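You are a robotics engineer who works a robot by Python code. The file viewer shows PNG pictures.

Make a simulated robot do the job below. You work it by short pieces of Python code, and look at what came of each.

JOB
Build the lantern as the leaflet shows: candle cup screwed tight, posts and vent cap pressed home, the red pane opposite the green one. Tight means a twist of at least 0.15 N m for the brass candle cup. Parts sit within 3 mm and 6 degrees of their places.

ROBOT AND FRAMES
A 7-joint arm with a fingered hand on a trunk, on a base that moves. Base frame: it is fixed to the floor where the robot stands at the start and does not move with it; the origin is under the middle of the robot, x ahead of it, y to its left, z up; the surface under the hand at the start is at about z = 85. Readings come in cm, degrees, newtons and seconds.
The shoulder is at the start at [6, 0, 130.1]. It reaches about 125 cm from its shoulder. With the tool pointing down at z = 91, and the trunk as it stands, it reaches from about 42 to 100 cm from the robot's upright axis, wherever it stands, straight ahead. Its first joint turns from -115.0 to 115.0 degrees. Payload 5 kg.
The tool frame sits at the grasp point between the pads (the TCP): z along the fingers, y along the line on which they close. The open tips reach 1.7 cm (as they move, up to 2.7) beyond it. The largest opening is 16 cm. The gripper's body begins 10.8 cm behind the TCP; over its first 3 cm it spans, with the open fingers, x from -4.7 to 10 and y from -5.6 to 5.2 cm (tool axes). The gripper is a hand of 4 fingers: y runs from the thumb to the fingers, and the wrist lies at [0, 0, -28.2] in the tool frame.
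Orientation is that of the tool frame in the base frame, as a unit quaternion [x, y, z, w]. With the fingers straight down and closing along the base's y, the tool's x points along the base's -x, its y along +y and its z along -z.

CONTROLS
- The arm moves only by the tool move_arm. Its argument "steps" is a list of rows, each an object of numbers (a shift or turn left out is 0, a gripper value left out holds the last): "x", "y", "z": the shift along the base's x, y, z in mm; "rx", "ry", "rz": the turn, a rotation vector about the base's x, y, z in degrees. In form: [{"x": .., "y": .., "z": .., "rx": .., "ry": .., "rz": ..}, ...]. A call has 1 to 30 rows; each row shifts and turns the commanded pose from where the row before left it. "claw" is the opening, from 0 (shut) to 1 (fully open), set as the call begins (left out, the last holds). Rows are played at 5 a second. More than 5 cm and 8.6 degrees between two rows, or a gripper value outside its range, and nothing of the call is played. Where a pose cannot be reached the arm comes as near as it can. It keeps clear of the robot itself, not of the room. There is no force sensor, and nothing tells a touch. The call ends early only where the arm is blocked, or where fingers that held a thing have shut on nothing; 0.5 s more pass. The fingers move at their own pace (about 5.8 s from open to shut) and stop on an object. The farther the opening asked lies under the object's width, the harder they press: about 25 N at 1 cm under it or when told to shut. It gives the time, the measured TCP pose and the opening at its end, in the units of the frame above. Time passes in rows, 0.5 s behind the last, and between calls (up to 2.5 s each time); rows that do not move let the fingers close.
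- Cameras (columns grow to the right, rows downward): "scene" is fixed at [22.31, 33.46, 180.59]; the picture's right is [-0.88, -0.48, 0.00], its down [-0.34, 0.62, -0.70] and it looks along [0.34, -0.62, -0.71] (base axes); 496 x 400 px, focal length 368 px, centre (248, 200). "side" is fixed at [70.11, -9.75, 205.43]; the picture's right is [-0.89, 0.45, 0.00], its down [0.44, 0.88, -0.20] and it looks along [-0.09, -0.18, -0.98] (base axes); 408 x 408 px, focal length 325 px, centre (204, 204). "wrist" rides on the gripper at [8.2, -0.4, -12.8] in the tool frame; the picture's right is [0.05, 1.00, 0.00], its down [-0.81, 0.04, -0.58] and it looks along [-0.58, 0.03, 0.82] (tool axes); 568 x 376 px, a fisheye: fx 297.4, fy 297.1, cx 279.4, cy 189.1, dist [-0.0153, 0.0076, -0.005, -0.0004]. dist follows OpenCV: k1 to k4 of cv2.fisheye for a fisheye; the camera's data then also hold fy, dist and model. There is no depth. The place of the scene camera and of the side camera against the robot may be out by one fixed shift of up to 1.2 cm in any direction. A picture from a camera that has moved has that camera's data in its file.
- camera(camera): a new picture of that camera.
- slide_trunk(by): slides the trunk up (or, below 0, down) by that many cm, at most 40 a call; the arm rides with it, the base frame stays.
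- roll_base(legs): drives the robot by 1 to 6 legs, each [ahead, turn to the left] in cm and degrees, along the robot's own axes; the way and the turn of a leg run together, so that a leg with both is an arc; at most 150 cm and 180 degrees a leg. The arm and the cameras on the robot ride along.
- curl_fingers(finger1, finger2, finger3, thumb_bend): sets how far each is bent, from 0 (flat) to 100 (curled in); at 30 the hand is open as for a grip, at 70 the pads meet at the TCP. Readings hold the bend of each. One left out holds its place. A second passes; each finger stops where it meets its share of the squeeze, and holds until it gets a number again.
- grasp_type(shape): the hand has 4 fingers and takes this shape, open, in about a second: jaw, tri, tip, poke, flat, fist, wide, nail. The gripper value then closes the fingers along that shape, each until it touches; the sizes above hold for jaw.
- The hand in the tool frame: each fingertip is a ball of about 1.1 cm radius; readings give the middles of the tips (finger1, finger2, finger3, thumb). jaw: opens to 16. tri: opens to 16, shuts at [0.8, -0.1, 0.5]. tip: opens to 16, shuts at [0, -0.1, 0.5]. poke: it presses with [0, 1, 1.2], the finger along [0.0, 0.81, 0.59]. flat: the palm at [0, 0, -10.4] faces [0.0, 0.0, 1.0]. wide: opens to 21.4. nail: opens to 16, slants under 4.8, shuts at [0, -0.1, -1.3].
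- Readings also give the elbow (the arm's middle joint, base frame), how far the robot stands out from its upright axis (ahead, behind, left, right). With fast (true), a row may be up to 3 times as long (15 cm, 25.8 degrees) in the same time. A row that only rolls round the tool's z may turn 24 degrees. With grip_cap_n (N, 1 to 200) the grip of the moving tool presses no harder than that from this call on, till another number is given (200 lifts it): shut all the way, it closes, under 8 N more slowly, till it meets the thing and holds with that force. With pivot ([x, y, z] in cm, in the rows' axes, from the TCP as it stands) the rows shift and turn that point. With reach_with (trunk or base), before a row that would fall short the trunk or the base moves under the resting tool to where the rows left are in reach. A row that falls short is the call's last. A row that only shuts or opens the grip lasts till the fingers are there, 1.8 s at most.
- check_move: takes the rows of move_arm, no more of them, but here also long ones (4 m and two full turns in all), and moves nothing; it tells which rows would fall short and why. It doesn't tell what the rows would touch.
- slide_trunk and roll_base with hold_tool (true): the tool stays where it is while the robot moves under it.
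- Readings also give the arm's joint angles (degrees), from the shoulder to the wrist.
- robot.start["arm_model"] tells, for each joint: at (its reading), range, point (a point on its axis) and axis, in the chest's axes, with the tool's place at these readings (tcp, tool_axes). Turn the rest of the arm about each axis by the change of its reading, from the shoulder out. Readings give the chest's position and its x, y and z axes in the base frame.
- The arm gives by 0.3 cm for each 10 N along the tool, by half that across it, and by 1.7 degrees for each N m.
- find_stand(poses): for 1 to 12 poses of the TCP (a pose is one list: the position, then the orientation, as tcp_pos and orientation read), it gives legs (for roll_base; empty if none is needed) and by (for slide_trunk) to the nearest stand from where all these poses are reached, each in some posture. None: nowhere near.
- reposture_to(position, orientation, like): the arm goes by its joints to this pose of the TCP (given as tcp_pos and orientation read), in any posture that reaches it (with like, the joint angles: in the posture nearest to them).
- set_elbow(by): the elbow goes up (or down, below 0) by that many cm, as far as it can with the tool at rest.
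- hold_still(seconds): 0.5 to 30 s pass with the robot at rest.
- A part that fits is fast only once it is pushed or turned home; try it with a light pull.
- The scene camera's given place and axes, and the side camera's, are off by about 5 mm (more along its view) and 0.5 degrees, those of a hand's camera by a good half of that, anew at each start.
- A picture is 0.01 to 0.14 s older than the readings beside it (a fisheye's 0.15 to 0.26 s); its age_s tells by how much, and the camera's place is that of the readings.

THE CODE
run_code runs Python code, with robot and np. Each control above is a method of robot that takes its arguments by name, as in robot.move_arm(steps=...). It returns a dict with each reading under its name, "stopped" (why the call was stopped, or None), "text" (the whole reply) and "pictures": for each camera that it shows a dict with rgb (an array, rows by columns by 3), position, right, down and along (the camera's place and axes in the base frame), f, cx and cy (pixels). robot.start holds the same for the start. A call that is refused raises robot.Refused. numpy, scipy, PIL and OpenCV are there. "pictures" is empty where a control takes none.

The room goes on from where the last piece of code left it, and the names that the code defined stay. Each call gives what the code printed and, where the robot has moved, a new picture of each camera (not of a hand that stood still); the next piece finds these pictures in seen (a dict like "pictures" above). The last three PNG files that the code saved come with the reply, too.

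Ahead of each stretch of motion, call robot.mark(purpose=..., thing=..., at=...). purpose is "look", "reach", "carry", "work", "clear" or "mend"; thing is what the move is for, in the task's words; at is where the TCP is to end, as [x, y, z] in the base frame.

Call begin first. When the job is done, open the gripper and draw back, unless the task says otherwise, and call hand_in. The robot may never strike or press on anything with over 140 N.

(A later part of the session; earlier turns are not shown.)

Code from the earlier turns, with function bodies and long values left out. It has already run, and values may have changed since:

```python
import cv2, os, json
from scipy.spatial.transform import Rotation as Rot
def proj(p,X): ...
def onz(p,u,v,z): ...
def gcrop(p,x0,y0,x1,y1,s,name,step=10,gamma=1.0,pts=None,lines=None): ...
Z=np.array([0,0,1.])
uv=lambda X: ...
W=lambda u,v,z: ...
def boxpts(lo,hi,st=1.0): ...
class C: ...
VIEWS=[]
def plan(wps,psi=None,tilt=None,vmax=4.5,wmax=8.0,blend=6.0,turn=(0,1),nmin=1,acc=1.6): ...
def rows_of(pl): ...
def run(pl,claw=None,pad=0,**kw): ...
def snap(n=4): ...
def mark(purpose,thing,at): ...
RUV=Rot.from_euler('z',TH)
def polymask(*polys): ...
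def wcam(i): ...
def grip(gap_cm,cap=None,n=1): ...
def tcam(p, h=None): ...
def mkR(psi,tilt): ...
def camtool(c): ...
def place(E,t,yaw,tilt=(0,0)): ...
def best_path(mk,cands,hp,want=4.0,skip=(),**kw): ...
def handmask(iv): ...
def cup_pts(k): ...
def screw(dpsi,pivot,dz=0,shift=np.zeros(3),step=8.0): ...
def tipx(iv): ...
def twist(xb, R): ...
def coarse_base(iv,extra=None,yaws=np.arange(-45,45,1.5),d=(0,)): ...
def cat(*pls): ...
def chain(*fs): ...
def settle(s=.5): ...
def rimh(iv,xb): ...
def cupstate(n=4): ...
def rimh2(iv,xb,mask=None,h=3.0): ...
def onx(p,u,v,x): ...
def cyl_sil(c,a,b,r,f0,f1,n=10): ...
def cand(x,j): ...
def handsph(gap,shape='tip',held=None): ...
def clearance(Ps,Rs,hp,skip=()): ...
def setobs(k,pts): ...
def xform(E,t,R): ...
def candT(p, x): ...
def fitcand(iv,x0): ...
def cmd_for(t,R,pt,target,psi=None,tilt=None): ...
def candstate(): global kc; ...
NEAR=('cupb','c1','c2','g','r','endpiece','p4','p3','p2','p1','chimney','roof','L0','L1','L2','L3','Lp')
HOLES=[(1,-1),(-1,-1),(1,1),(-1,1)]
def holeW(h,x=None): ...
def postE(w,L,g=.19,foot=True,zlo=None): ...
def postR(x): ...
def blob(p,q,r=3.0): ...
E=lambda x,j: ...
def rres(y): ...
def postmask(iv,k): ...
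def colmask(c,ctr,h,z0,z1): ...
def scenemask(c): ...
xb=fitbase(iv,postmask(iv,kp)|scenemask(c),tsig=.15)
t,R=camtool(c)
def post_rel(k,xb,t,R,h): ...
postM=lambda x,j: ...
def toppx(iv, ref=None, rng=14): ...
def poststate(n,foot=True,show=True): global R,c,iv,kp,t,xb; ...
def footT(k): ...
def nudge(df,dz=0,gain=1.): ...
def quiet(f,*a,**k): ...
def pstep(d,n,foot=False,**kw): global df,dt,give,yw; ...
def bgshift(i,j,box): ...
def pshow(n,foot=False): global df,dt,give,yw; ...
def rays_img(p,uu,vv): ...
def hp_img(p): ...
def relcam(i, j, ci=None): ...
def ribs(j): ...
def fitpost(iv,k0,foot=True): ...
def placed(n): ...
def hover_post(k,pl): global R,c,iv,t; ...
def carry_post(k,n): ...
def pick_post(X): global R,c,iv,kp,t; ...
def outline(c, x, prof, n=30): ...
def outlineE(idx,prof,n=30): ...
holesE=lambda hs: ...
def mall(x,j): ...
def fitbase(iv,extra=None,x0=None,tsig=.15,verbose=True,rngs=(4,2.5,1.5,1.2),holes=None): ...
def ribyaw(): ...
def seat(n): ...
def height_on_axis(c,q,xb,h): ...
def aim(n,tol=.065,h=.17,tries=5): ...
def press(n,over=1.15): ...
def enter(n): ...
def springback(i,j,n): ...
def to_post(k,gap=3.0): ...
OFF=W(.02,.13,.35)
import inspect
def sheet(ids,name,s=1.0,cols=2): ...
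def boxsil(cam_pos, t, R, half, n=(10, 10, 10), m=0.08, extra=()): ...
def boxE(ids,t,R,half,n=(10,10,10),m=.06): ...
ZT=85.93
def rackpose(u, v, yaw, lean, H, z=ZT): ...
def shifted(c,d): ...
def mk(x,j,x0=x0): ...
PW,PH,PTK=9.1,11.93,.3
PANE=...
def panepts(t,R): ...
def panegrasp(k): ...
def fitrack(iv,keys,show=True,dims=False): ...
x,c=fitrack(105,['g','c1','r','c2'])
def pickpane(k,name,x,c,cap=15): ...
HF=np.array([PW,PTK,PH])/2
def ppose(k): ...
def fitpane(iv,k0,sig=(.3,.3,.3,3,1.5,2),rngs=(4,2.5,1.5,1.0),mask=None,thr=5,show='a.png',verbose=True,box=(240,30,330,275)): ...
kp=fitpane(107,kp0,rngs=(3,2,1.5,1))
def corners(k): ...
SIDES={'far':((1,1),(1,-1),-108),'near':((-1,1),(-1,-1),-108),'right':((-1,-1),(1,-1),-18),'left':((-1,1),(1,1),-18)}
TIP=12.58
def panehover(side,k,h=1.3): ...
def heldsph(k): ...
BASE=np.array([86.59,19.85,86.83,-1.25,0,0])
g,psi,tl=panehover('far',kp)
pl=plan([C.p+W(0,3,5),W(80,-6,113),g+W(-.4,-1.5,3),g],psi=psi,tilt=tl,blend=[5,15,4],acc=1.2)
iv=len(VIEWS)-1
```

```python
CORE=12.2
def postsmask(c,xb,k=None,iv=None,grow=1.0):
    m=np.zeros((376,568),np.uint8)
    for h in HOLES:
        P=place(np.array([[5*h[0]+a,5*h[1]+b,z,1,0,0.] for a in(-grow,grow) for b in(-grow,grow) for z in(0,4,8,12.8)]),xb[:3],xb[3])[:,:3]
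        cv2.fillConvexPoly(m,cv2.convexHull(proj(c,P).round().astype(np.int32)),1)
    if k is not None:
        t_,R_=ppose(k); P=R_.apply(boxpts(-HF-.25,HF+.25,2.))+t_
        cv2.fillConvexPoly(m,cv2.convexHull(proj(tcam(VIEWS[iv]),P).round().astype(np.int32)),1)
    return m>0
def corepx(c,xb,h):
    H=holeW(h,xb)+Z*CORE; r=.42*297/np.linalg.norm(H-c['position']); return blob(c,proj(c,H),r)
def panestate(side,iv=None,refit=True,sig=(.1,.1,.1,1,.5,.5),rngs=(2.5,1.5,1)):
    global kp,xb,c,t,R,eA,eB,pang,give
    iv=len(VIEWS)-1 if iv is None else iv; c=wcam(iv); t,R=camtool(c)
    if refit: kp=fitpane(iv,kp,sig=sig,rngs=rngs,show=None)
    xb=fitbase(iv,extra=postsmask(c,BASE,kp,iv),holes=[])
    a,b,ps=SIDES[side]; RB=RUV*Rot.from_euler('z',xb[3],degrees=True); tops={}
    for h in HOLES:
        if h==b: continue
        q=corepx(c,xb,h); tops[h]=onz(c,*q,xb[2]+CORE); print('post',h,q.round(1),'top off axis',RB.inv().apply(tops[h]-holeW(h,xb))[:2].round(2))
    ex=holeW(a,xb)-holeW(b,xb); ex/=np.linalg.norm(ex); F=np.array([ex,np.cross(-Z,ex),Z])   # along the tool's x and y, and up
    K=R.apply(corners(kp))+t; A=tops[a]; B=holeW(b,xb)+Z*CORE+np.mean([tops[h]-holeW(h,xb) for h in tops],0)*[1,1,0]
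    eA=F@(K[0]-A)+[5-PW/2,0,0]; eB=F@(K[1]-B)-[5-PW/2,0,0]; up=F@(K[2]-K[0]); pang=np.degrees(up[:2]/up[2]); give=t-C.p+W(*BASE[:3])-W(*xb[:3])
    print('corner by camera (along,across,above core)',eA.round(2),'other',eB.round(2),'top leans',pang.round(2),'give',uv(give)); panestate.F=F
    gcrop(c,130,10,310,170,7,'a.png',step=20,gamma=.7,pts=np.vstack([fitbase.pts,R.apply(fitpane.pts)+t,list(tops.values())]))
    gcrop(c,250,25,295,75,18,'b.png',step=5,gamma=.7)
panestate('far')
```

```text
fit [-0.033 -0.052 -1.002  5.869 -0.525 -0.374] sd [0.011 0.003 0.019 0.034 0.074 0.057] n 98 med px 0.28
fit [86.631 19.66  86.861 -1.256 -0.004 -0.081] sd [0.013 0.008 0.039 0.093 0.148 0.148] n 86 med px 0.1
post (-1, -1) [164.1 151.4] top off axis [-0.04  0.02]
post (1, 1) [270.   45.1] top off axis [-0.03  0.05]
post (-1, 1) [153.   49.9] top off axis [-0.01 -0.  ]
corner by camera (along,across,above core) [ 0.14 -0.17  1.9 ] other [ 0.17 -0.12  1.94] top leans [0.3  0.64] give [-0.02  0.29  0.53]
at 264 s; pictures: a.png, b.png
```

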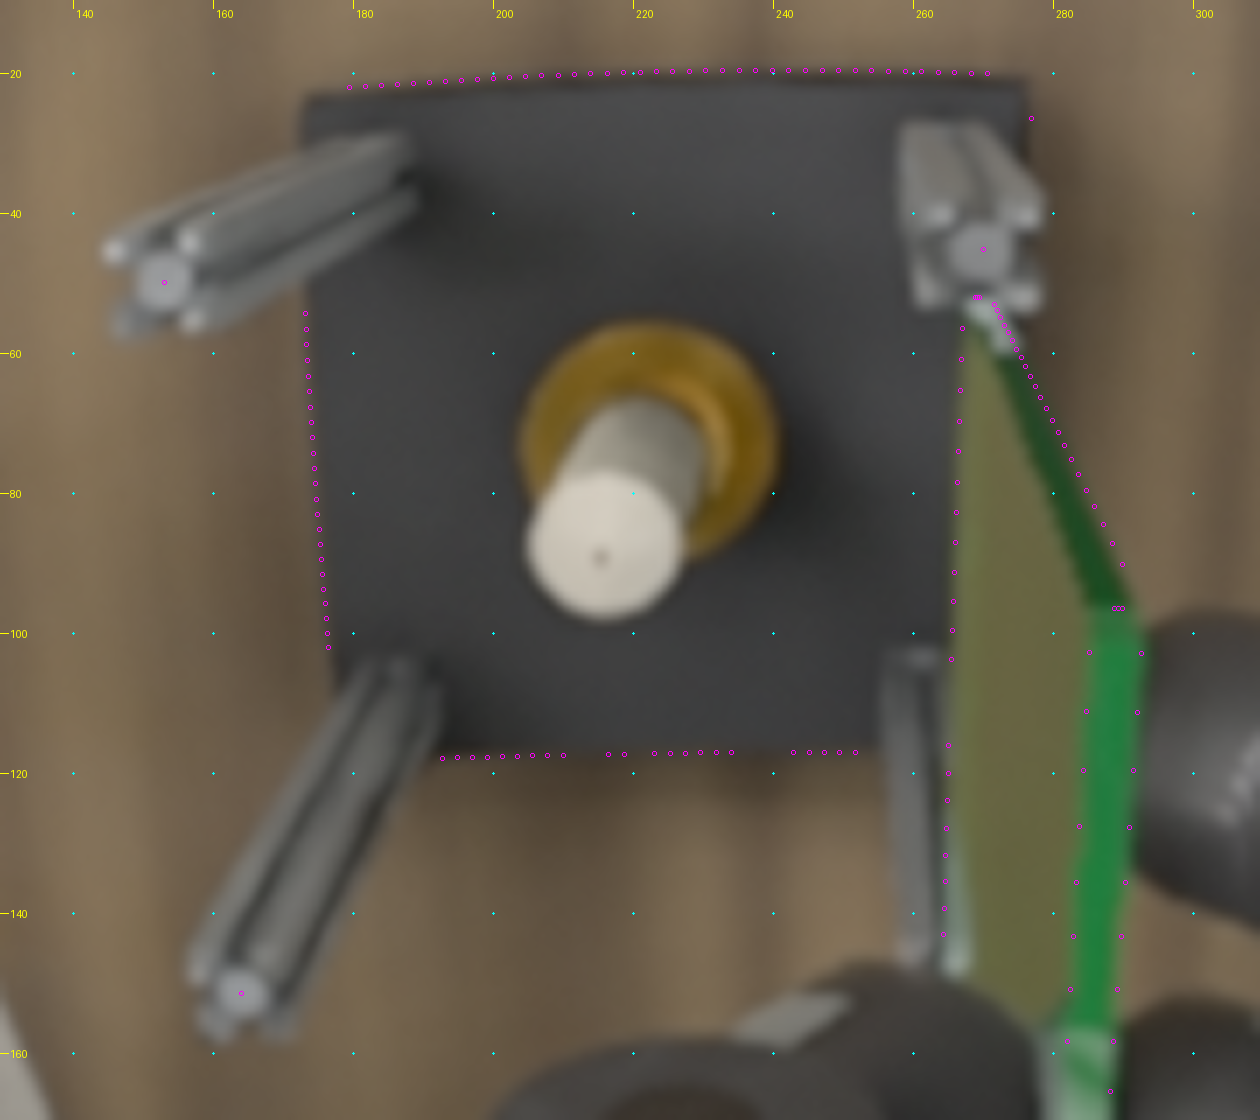

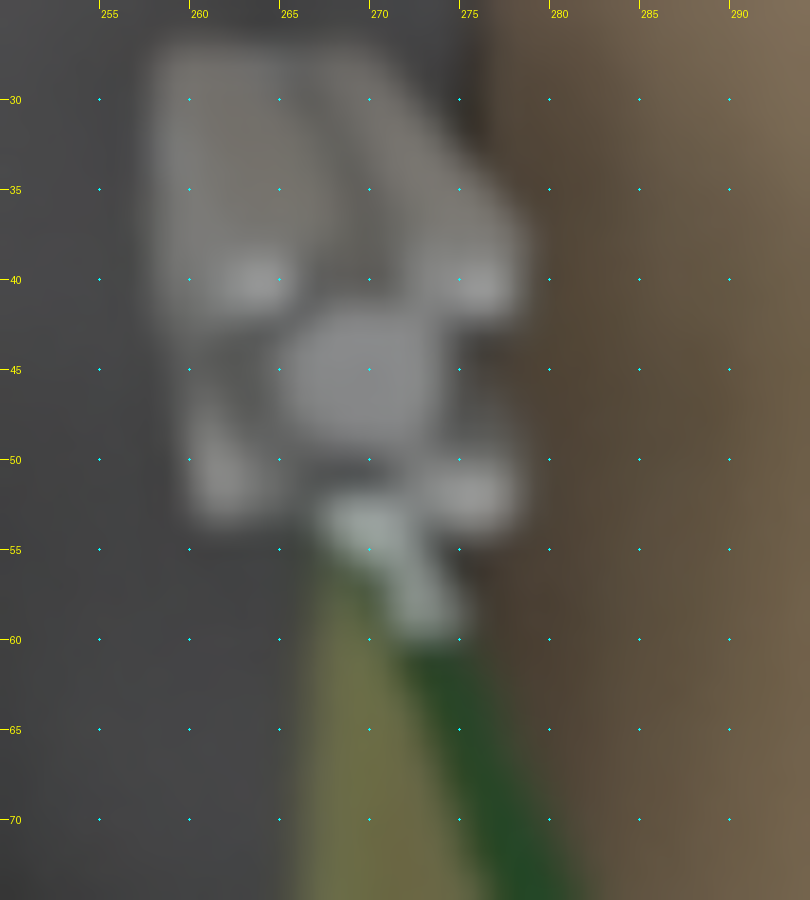

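```python
def panestep(side,d,psi=None,tilt=None,vmax=.6,**kw):
    quiet(run,plan([C.p+panestate.F.T@np.array(d,float)],psi=psi,tilt=tilt,vmax=vmax,acc=.6)); settle(); quiet(snap,6); print('cmd',uv(C.p),'read give',uv(np.array(C.last['tcp_pos'])-C.p)); panestate(side,**kw)
e=(eA+eB)/2; panestep('far',[-e[0],-e[1],.55-e[2]])
```

```text
cmd [ 91.87  19.59 109.99] read give [-0.03  0.28  0.29]
fit [-0.038 -0.052 -0.989  5.884 -0.611 -0.331] sd [0.01  0.003 0.019 0.032 0.071 0.057] n 98 med px 0.21
fit [86.557 19.733 86.827 -1.15   0.003  0.025] sd [0.012 0.008 0.033 0.087 0.147 0.147] n 89 med px 0.1
post (-1, -1) [158.1 157.9] top off axis [-0.07  0.04]
post (1, 1) [268.5  46.3] top off axis [-0.05  0.04]
post (-1, 1) [145.6  51.4] top off axis [0.02 0.03]
corner by camera (along,across,above core) [0.02 0.04 0.37] other [0.02 0.06 0.43] top leans [0.39 0.68] give [0.02 0.34 0.38]
at 266 s; pictures: scene, wrist, side, a.png, b.png
```

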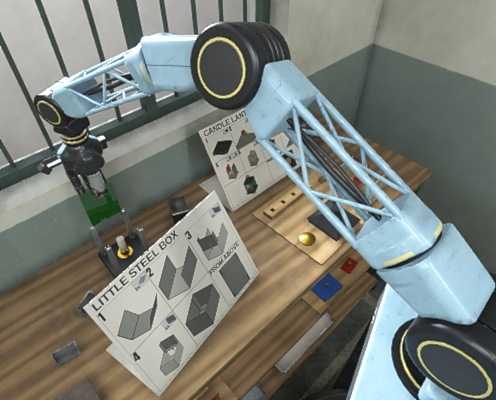

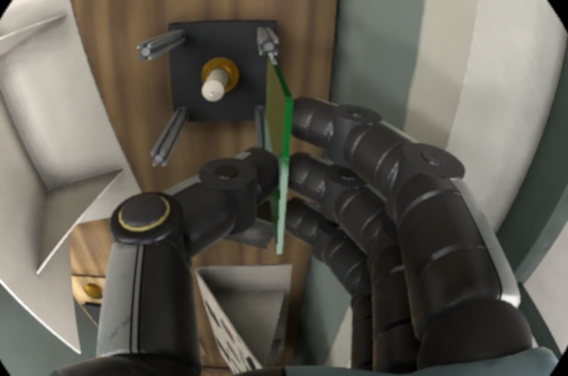

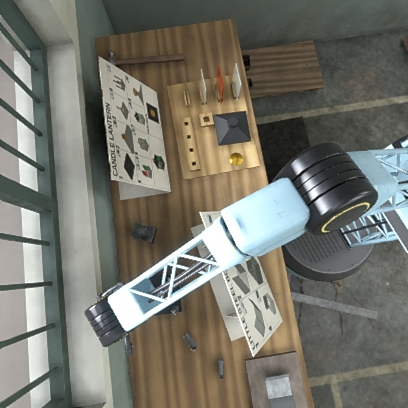

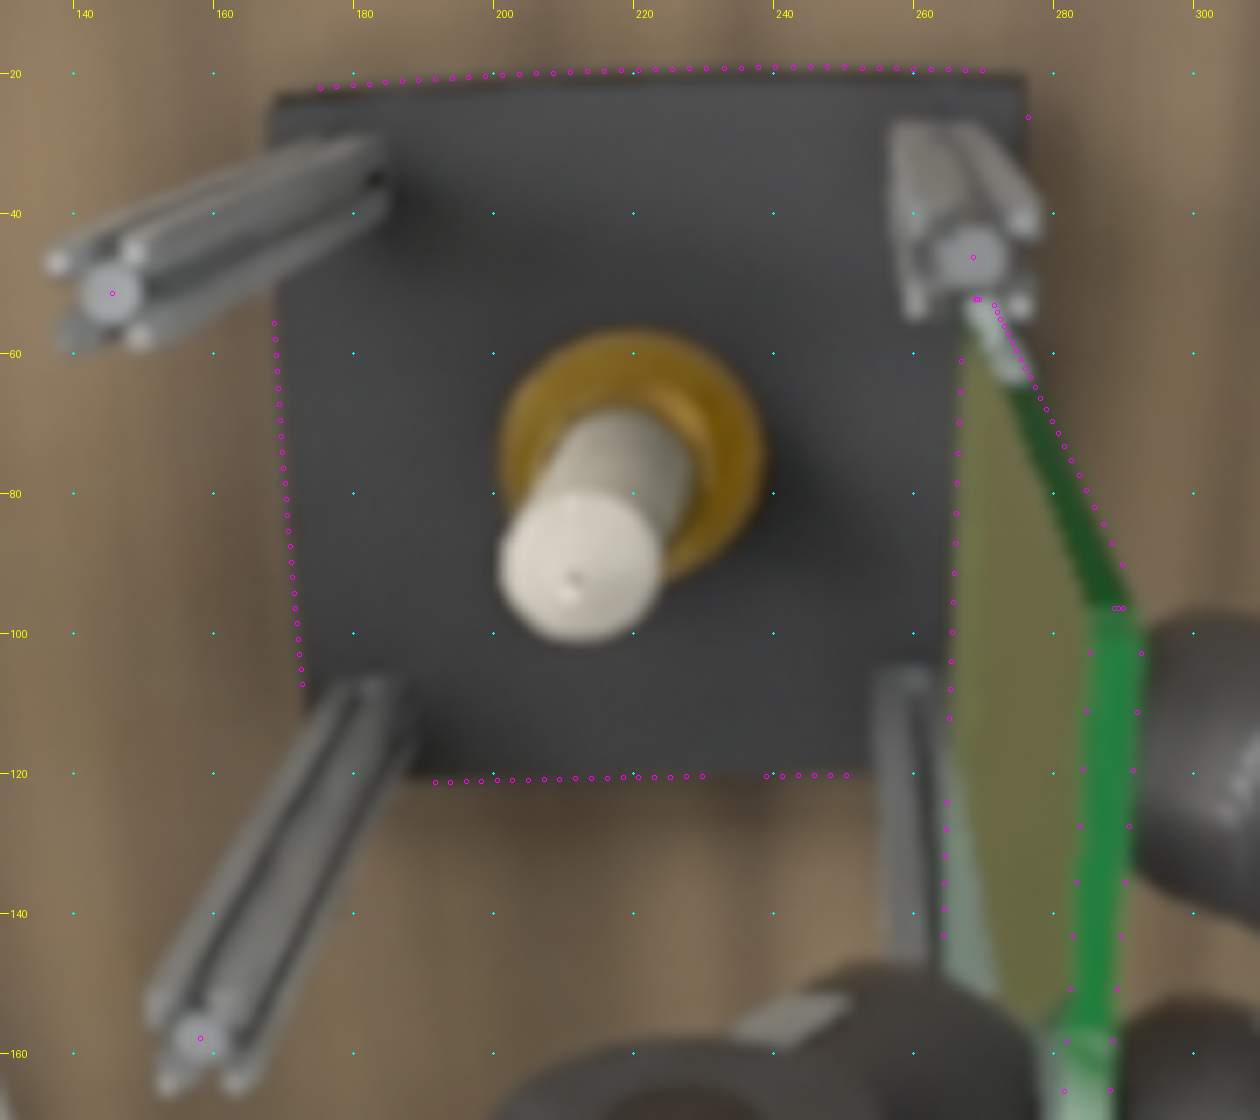

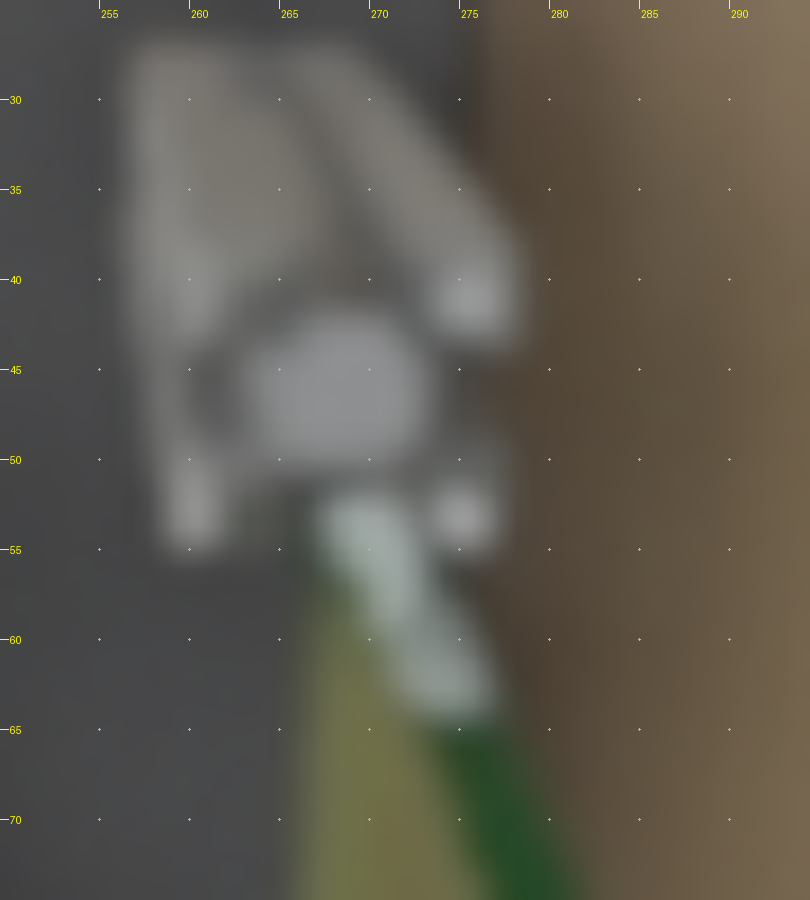

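```python
e=(eA+eB)/2; panestep('far',[-.02,-.03,-.65-e[2]],vmax=.3)
```

```text
cmd [ 91.84  19.57 108.94] read give [0.03 0.15 0.47]
fit [-0.034 -0.027 -0.965  6.531 -0.064  0.124] sd [0.014 0.004 0.022 0.037 0.132 0.071] n 101 med px 0.31
fit [86.544 19.752 86.776 -1.296  0.007 -0.08 ] sd [0.013 0.007 0.035 0.086 0.147 0.146] n 82 med px 0.08
post (-1, -1) [154.7 161.8] top off axis [-0.08 -0.01]
post (1, 1) [268.9  45.9] top off axis [-0.04  0.04]
post (-1, 1) [140.8  51.6] top off axis [-0.04  0.01]
corner by camera (along,across,above core) [-0.01 -0.01 -0.5 ] other [ 0.02 -0.01 -0.55] top leans [-0.29  1.26] give [0.07 0.17 0.54]
at 268 s; pictures: scene, wrist, side, a.png, b.png
```

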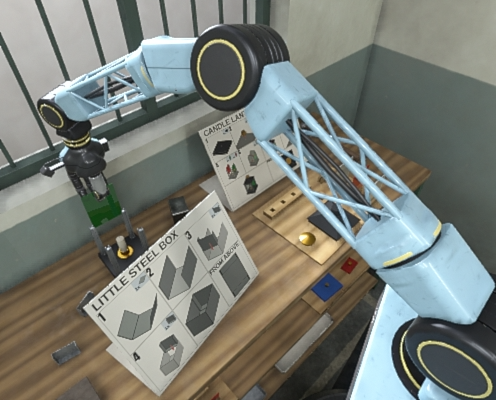

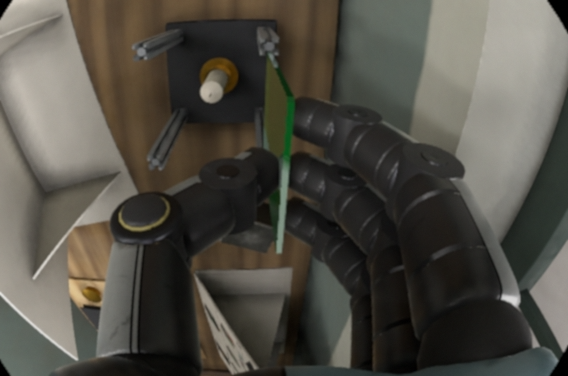

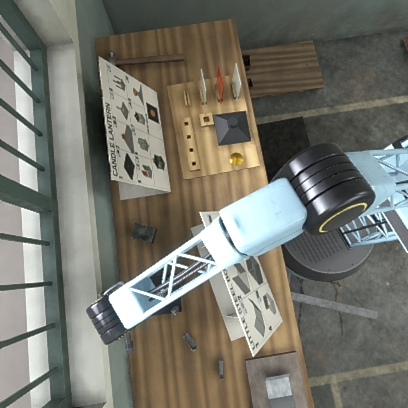

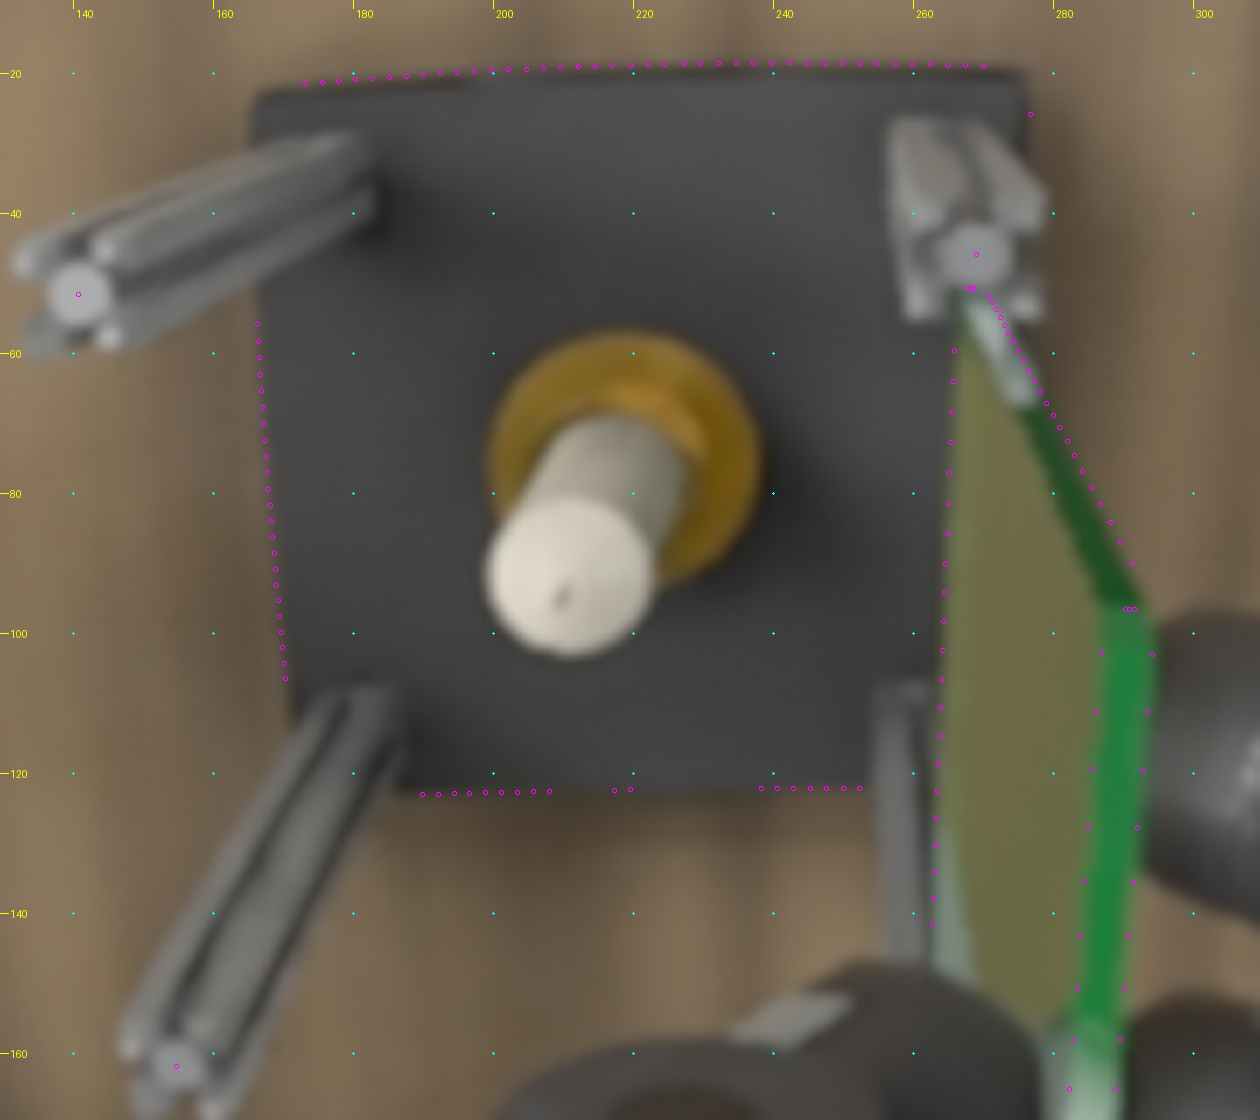

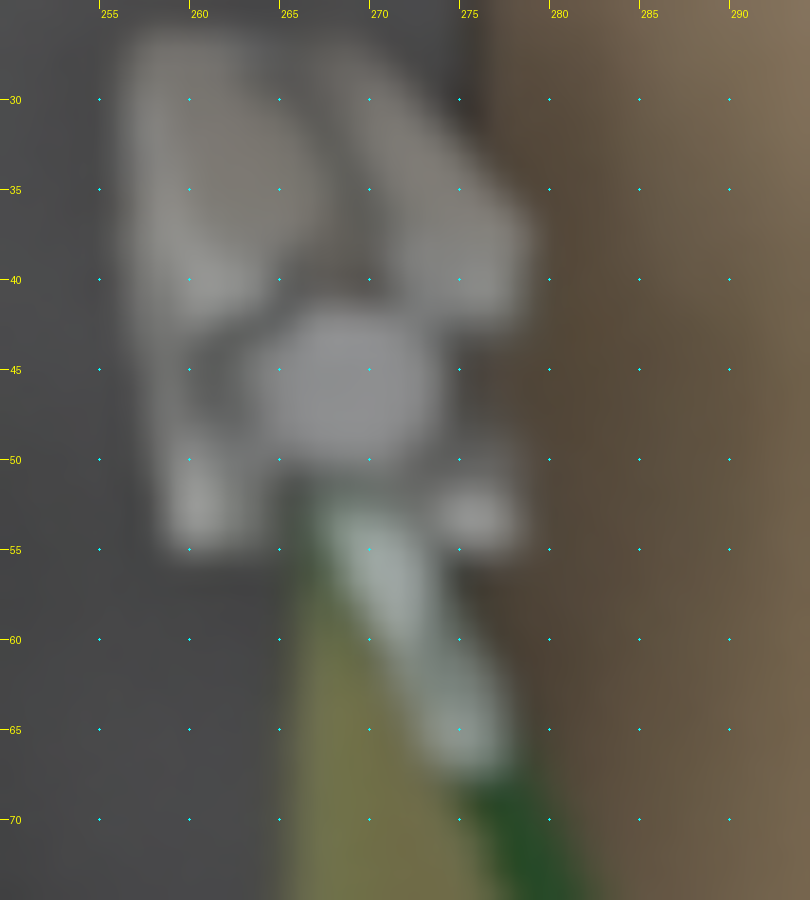

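```python
def panetop(side):
    global eT
    K=R.apply(corners(kp))+t; a,b,ps=SIDES[side]; M=(holeW(a,xb)+holeW(b,xb))/2; F=panestate.F
    eT=F@(K[2:].mean(0)-M); print('top middle (along,across,above plate)',eT.round(2),'ends across',(F@(K[2]-M))[1].round(2),(F@(K[3]-M))[1].round(2))
panetop('far')
F=panestate.F; p1=C.p+F.T@[0,-eT[1],-1.6]
run(plan([p1,p1-Z*3.4],vmax=.8,acc=.5,blend=.5)); settle(); snap(6); kp[3]=5.3; kp[1]=-.07; panestate('far'); panetop('far')
```

```text
top middle (along,across,above plate) [-0.03  0.21 23.6 ] ends across 0.21 0.2
t 269.8 stop None | tcp uv [ 91.62  19.92 104.36] cmd [ 91.63  19.57 103.94] err [-0.01  0.35  0.42] roterr(uvz) [ 0.12 -0.02  0.25] psi -109.6 gap 0.09 q [15.6, 58.5, 19.9, 66.1, -22.7, 53.8, 26.5]
view 111 cam in tool [  8.03  -0.39 -12.83] [-0.5769  0.0307  0.8162]
fit [-0.076 -0.042 -0.86   5.532 -0.829  0.238] sd [0.01  0.004 0.02  0.037 0.071 0.067] n 90 med px 0.31
fit [86.551 19.882 86.907 -1.304 -0.002 -0.008] sd [0.012 0.007 0.026 0.078 0.144 0.146] n 89 med px 0.09
post (-1, -1) [145.9 188.4] top off axis [0.45 0.76]
post (1, 1) [277.7  57.9] top off axis [-0.09  0.06]
post (-1, 1) [117.8  65.5] top off axis [-0.02  0.06]
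corner by camera (along,across,above core) [-0.19 -0.01 -5.89] other [-0.42 -0.27 -5.8 ] top leans [0.52 0.26] give [0.   0.22 0.32]
top middle (along,across,above plate) [-0.03 -0.08 18.28] ends across -0.05 -0.1
at 270 s; pictures: scene, wrist, side, a.png, b.png
```

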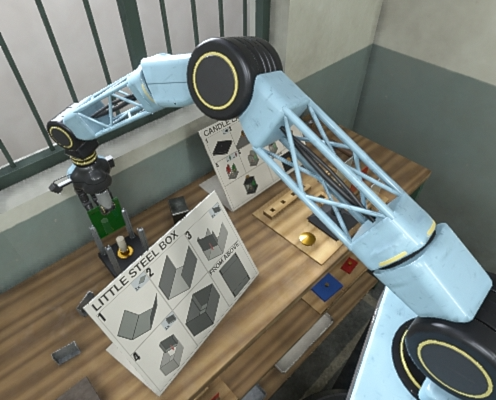

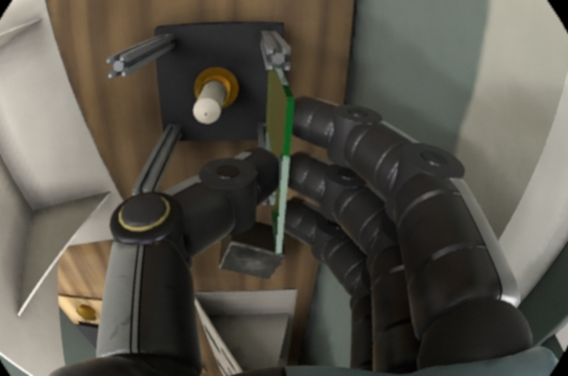

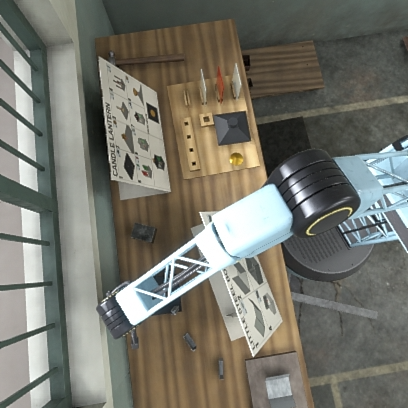

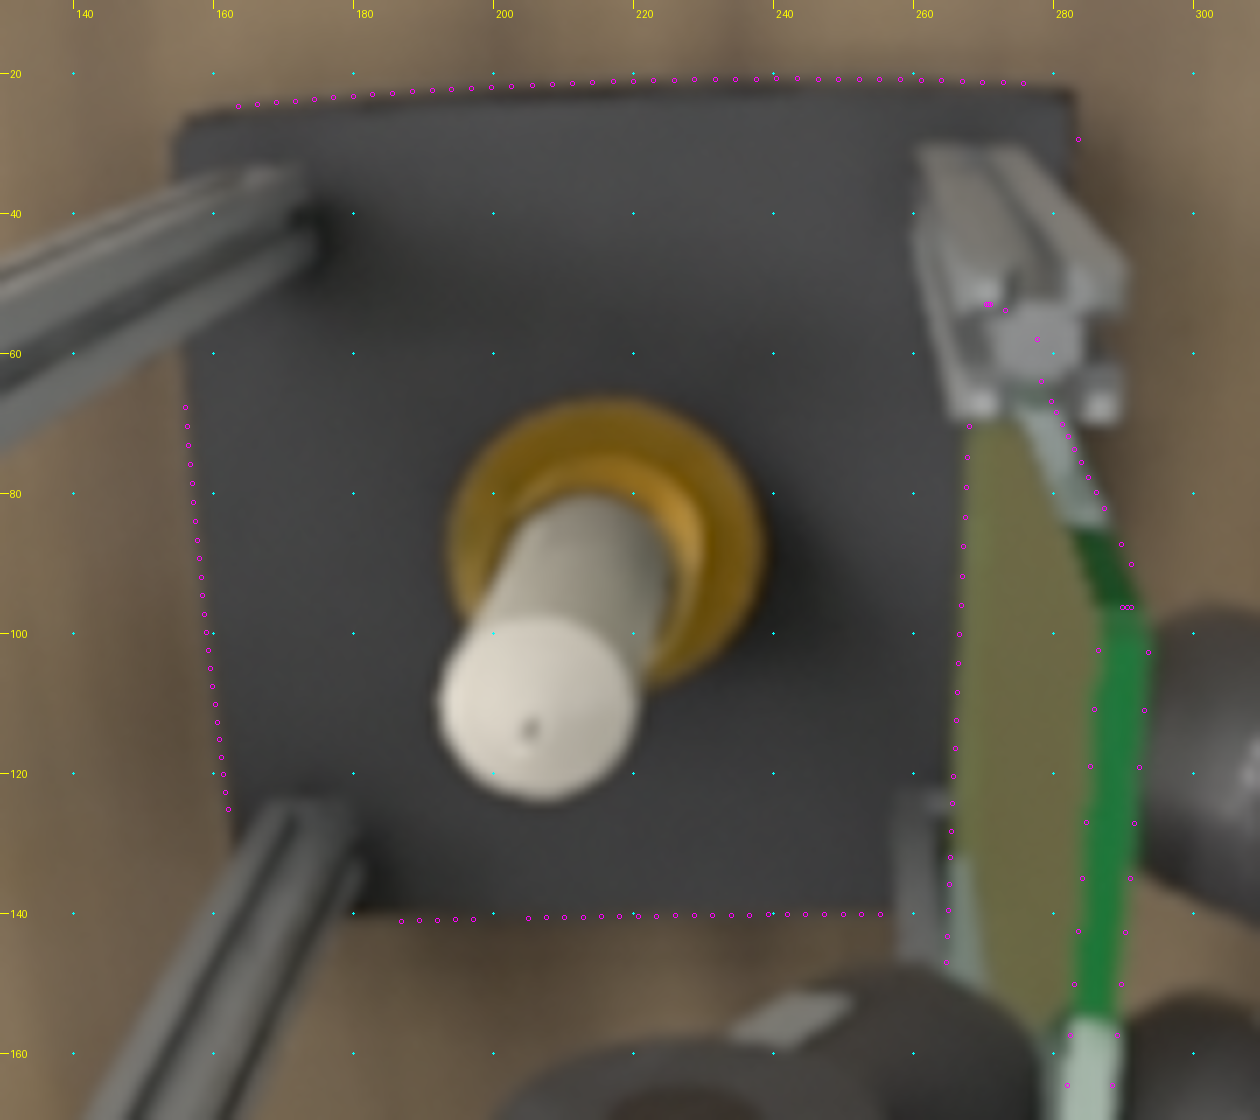

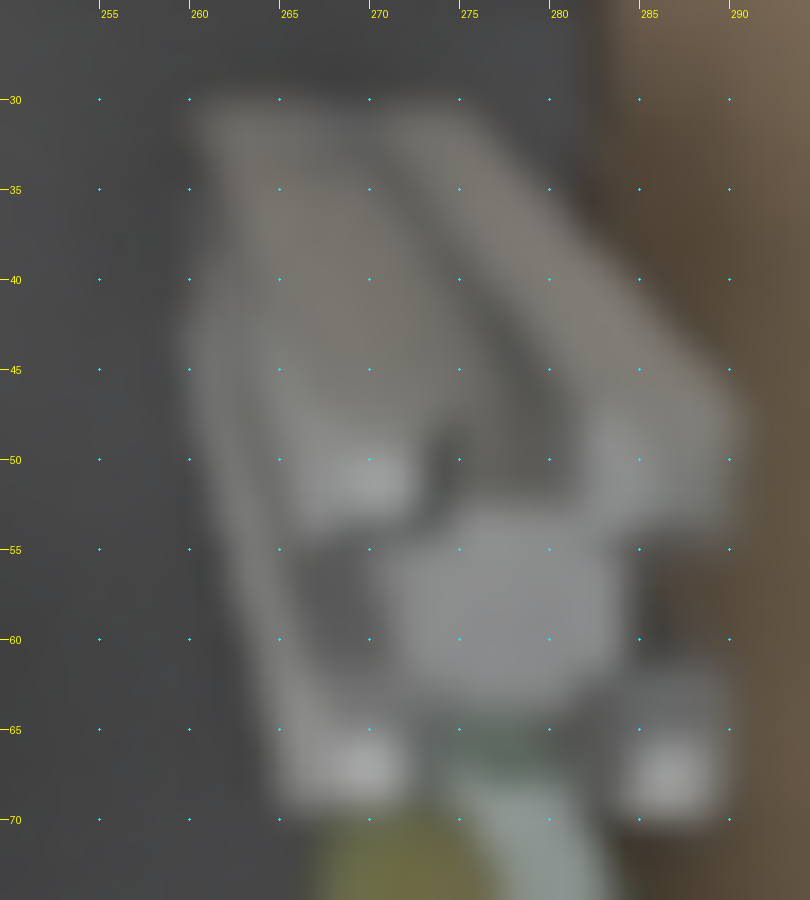

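```python
run(plan([C.p+panestate.F.T@[0,.05,-6.6]],vmax=1.0,acc=.4)); settle(); snap(6)
def panedown(side):
    global kp,xb,c,t,R,give
    iv=len(VIEWS)-1; c=wcam(iv); t,R=camtool(c)
    kp=fitpane(iv,kp,sig=(.1,.1,.2,1,.15,.5),rngs=(2.5,1.5,1),show=None,mask=polymask([(0,0),(568,0),(568,90),(0,90)]))
    xb=fitbase(iv,extra=postsmask(c,BASE,kp,iv),holes=[]); give=t-C.p+W(*BASE[:3])-W(*xb[:3]); print('give',uv(give)); panetop(side)
    gcrop(c,100,10,360,290,4,'a.png',step=20,gamma=.7,pts=np.vstack([fitbase.pts,R.apply(fitpane.pts)+t]))
    gcrop(c,245,70,325,285,6,'b.png',step=10,gamma=.7)
kp[4]=-.3; panedown('far')
```

```text
t 272.5 stop None | tcp uv [91.79 19.93 97.87] cmd [91.68 19.57 97.34] err [0.11 0.36 0.53] roterr(uvz) [ 0.13 -0.02  0.15] psi -109.6 gap 0.09 q [14.7, 62.9, 18.2, 65.4, -23.1, 49.8, 26.9]
view 112 cam in tool [  8.09  -0.64 -12.91] [-0.5768  0.0311  0.8161]
fit [-0.118 -0.043 -0.975  5.961 -0.258  0.314] sd [0.016 0.004 0.03  0.045 0.147 0.07 ] n 66 med px 0.24
fit [86.462 19.82  86.807 -1.375  0.003 -0.001] sd [0.019 0.006 0.047 0.072 0.143 0.15 ] n 64 med px 0.1
give [0.11 0.33 0.59]
top middle (along,across,above plate) [ 0.05  0.06 12.07] ends across 0.09 0.04
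at 273 s; pictures: scene, wrist, side, a.png, b.png
```

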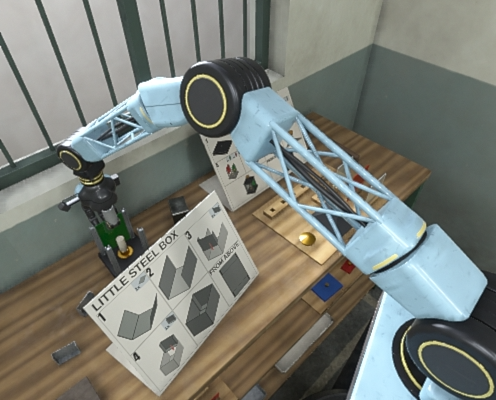

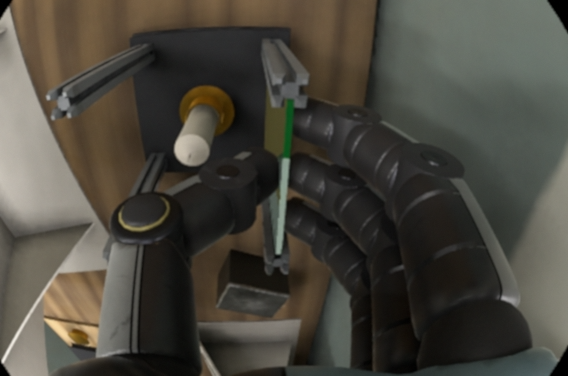

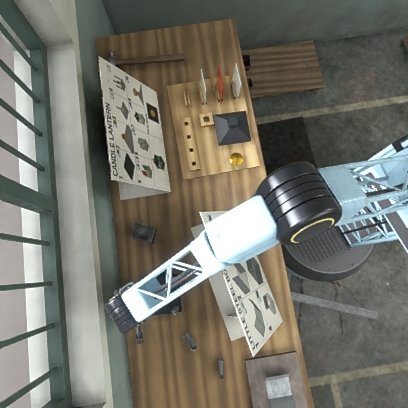

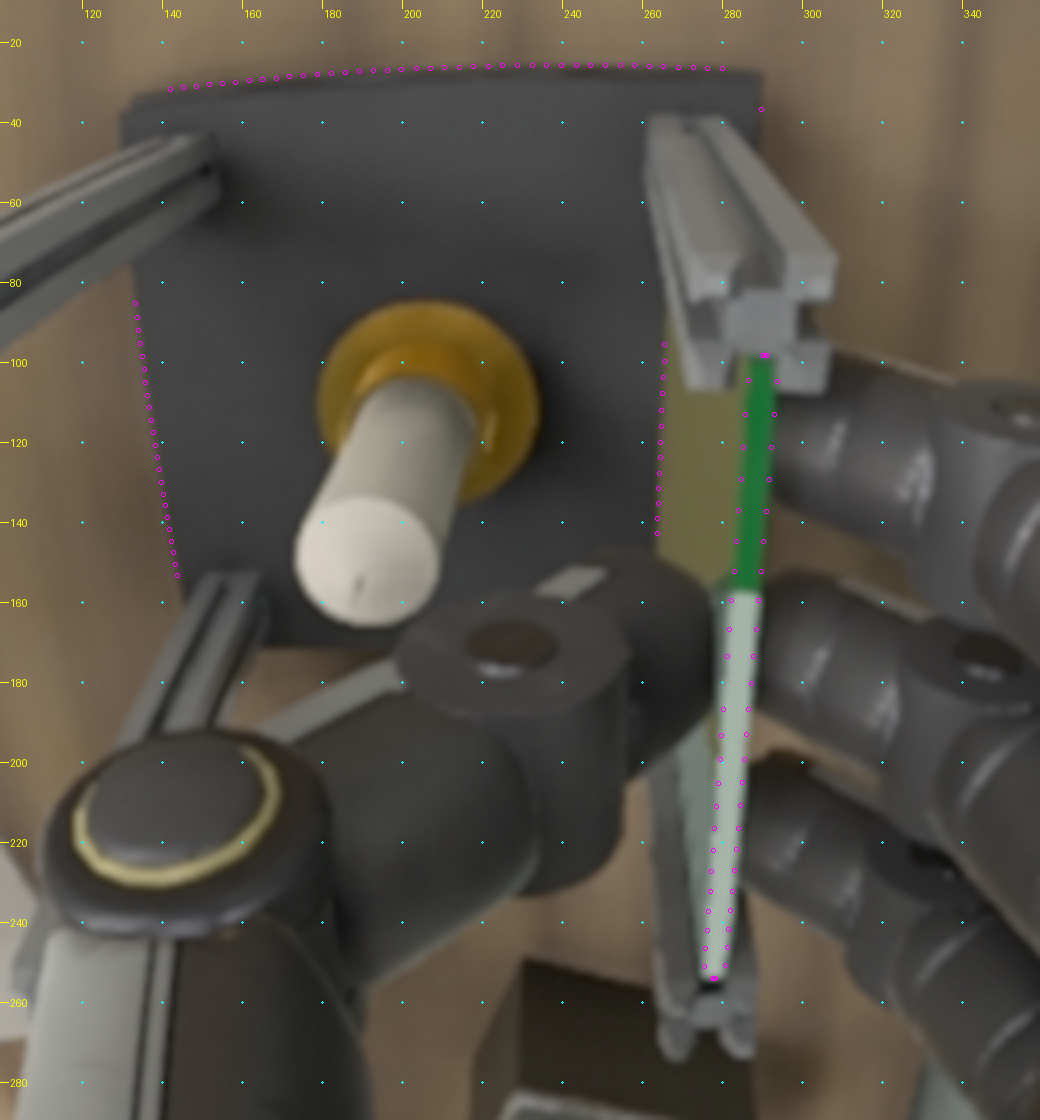

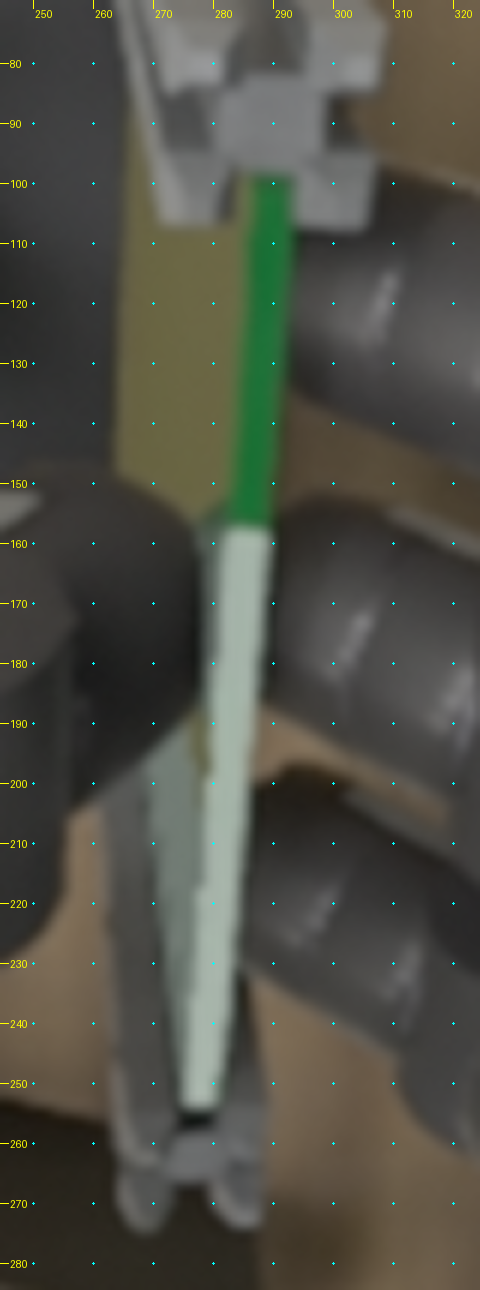

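```python
mark('clear','green pane',C.p+Z*6); quiet(grip,2.4); settle(); snap(6); panedown('far')
```

```text
view 113 cam in tool [  8.13  -0.54 -12.81] [-0.5782  0.032   0.8152]
fit [-0.153 -0.175 -1.104  5.307 -0.219  0.22 ] sd [0.016 0.003 0.03  0.044 0.147 0.067] n 67 med px 0.21
fit [86.541 19.815 86.767 -1.204 -0.003 -0.002] sd [0.02  0.006 0.046 0.071 0.143 0.15 ] n 64 med px 0.1
give [0.13 0.38 0.46]
top middle (along,across,above plate) [ 0.05 -0.05 12.06] ends across -0.04 -0.07
at 275 s; pictures: scene, wrist, side, a.png, b.png
```

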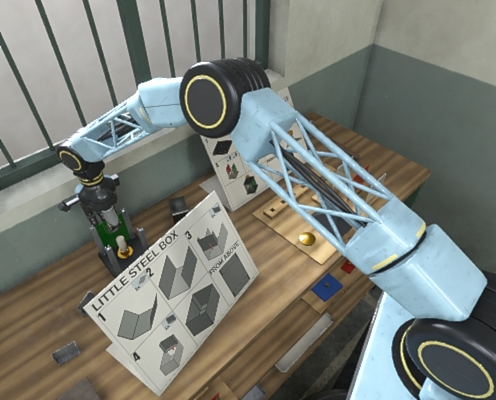

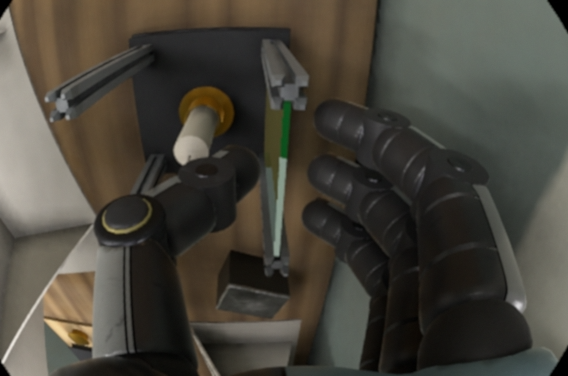

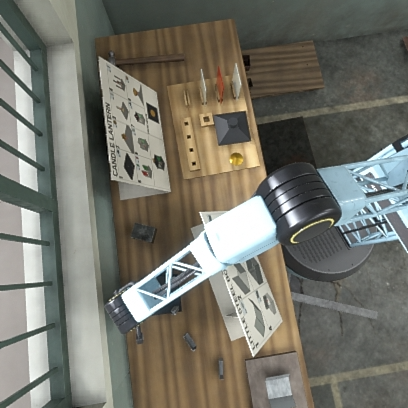

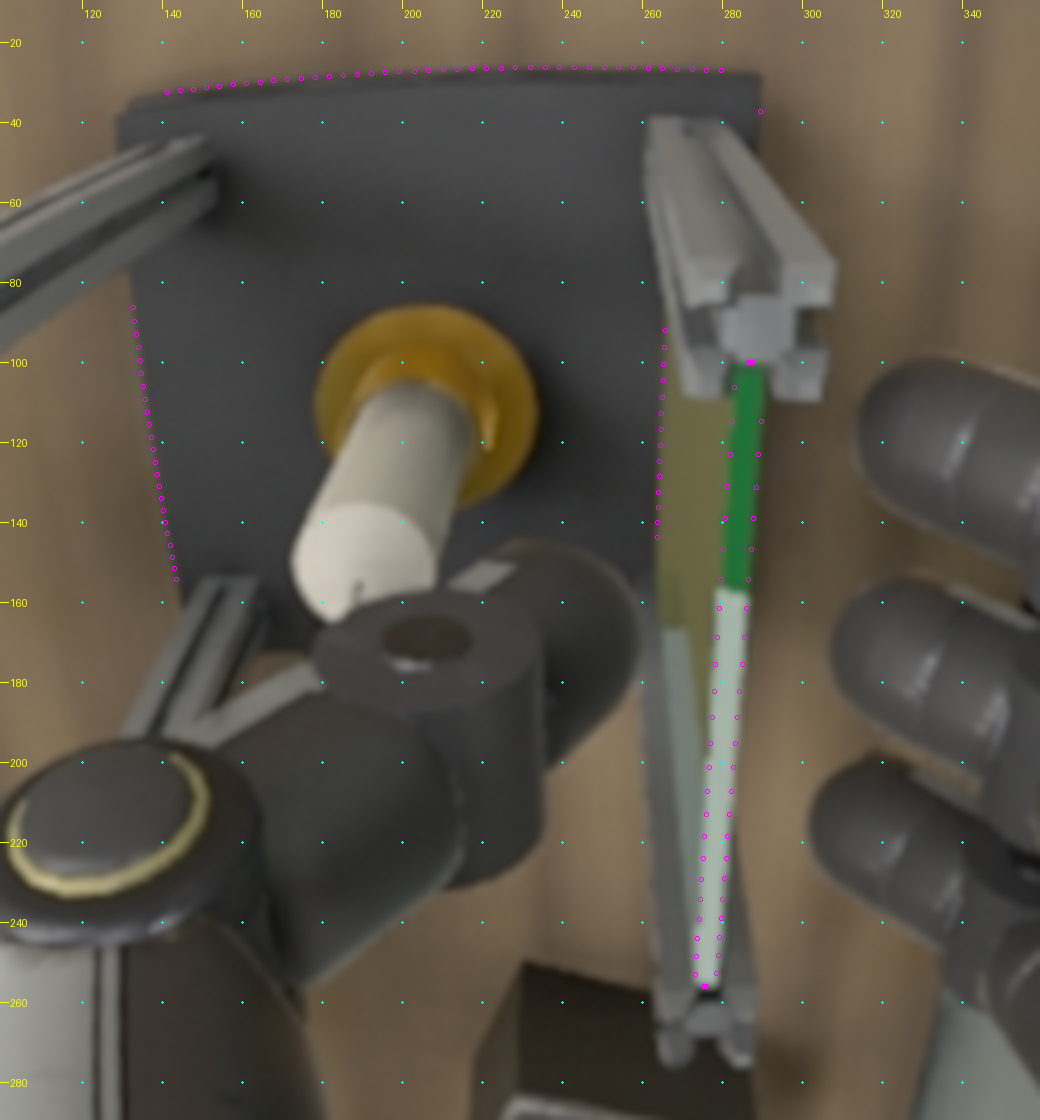

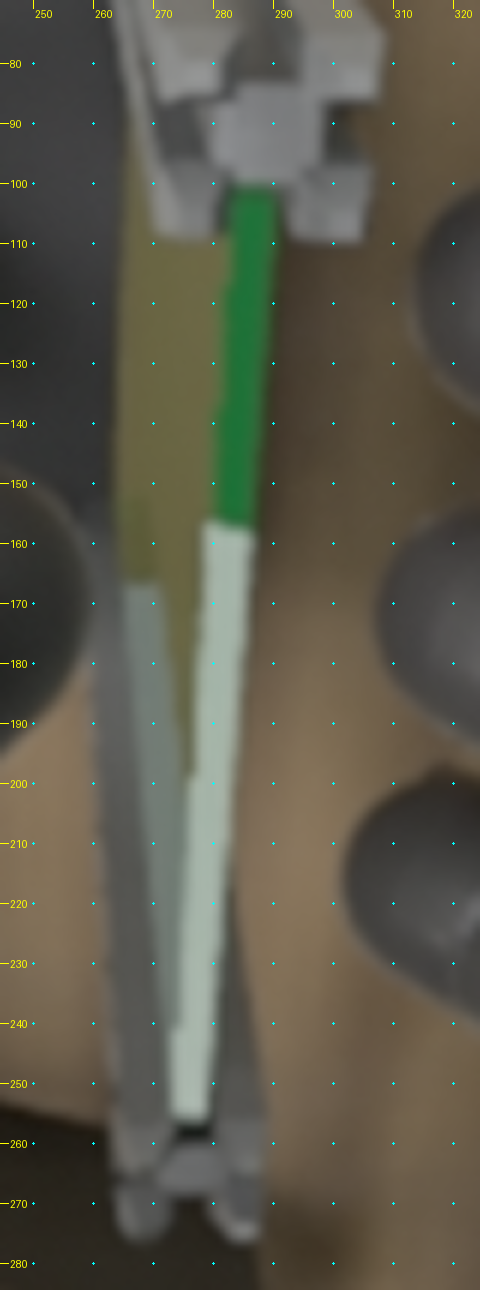

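```python
def lanternpane(side):
    a,b,ps=SIDES[side]; A,B=holeW(a,BASE),holeW(b,BASE); setobs('P'+side,np.array([A+(B-A)*f+Z*z for f in np.linspace(0,1,21) for z in np.linspace(0,12,20)]))
lanternpane('far'); NEAR=NEAR+('Pfar','Pnear','Pleft','Pright')
PIN=np.array([0,-.2,.5]); TL=(-5.5,0,0)
for k in('c1','r','c2'): setobs(k,panepts(*rackpose(*PANE[k],PH)))
def gopane(k,name,go=True):
    g,psi=panegrasp(k); g=g+W(.1,0,0); print('at grasp',{a:b for a,b in clearance([g+OFF],[mkR(psi,TL)],handsph(2.4,'jaw')).items() if b<6})
    pl,cl=best_path(lambda u,v,z:[C.p+Z*7.5,W(u,v,z),g+Z*8,g+Z*4.2],[(u,v,z) for u in(74,77,80) for v in(-6,-11,-16) for z in(106,109)],handsph(2.4,'jaw'),skip=NEAR,psi=psi,tilt=TL,blend=[3.5,15,5],turn=(.1,.85))
    cl=clearance(pl['Ps']+OFF,pl['Rs'],handsph(2.4,'jaw')); print({a:b for a,b in cl.items() if b<6}); tx=robot.check_move(steps=rows_of(pl))['text']; print(tx[:60])
    if go and min(cl.values())>.7 and tx.startswith('every row'):
        mark('reach',name,g); run(pl); settle(); snap()
gopane('r','red pane')
x,c=fitrack(len(VIEWS)-1,['r','c1','c2']); gcrop(c,100,20,420,230,4,'a.png',step=20,gamma=.8,lines=[[ (lambda t,R:R.apply([0,a*PW/2,b*PH/2])+t)(*rackpose(*x[:4],PH,ZT+x[-4])) for a,b in((1,1),(1,-1),(-1,-1),(-1,1),(1,1))]])
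```

```text
at grasp {'c1': 2.0, 'r': 0.7, 'c2': 1.0}
via (74, -16, 106) rows 24 {'steel leaflet': 3.0, 'lantern leaflet': 8.8, 'wall': 2.9, 'window': 11.5, 'box': 12.0}
{'steel leaflet': 2.9, 'wall': 2.5, 'c1': 3.8, 'r': 2.1, 'c2': 3.7, 'cupb': 1.3, 'L0': 0.9, 'L1': 4.7, 'L2': 1.1, 'L3': 4.7, 'Pfar': 1.0}
every row is in reach
fingertips at the last pose, as now be
t 280.4 stop None | tcp uv [ 53.45 -53.77 101.33] cmd [ 53.47 -54.11 100.92] err [-0.01  0.34  0.41] roterr(uvz) [-0.11 -0.    0.34] psi -106.7 gap 2.34 q [86.5, 47.4, 25.4, 96.2, -23.7, 37.8, -34.4]
view 114 cam in tool [  8.19  -0.34 -12.93] [-0.5777  0.0292  0.8158]
fit [ 53.615 -53.958   1.386  -1.975  59.765 -53.733   1.487   0.199  47.053 -54.127   1.834  -1.901  -0.095   0.303   9.1    11.928] sd [0.015 0.024 0.072 0.074 0.125 0.019 0.947 0.511 0.025 0.017 0.171 0.141 0.041 0.006 0.01  0.01 ] n 123 med px 0.22
at 281 s; pictures: scene, wrist, side, a.png
```

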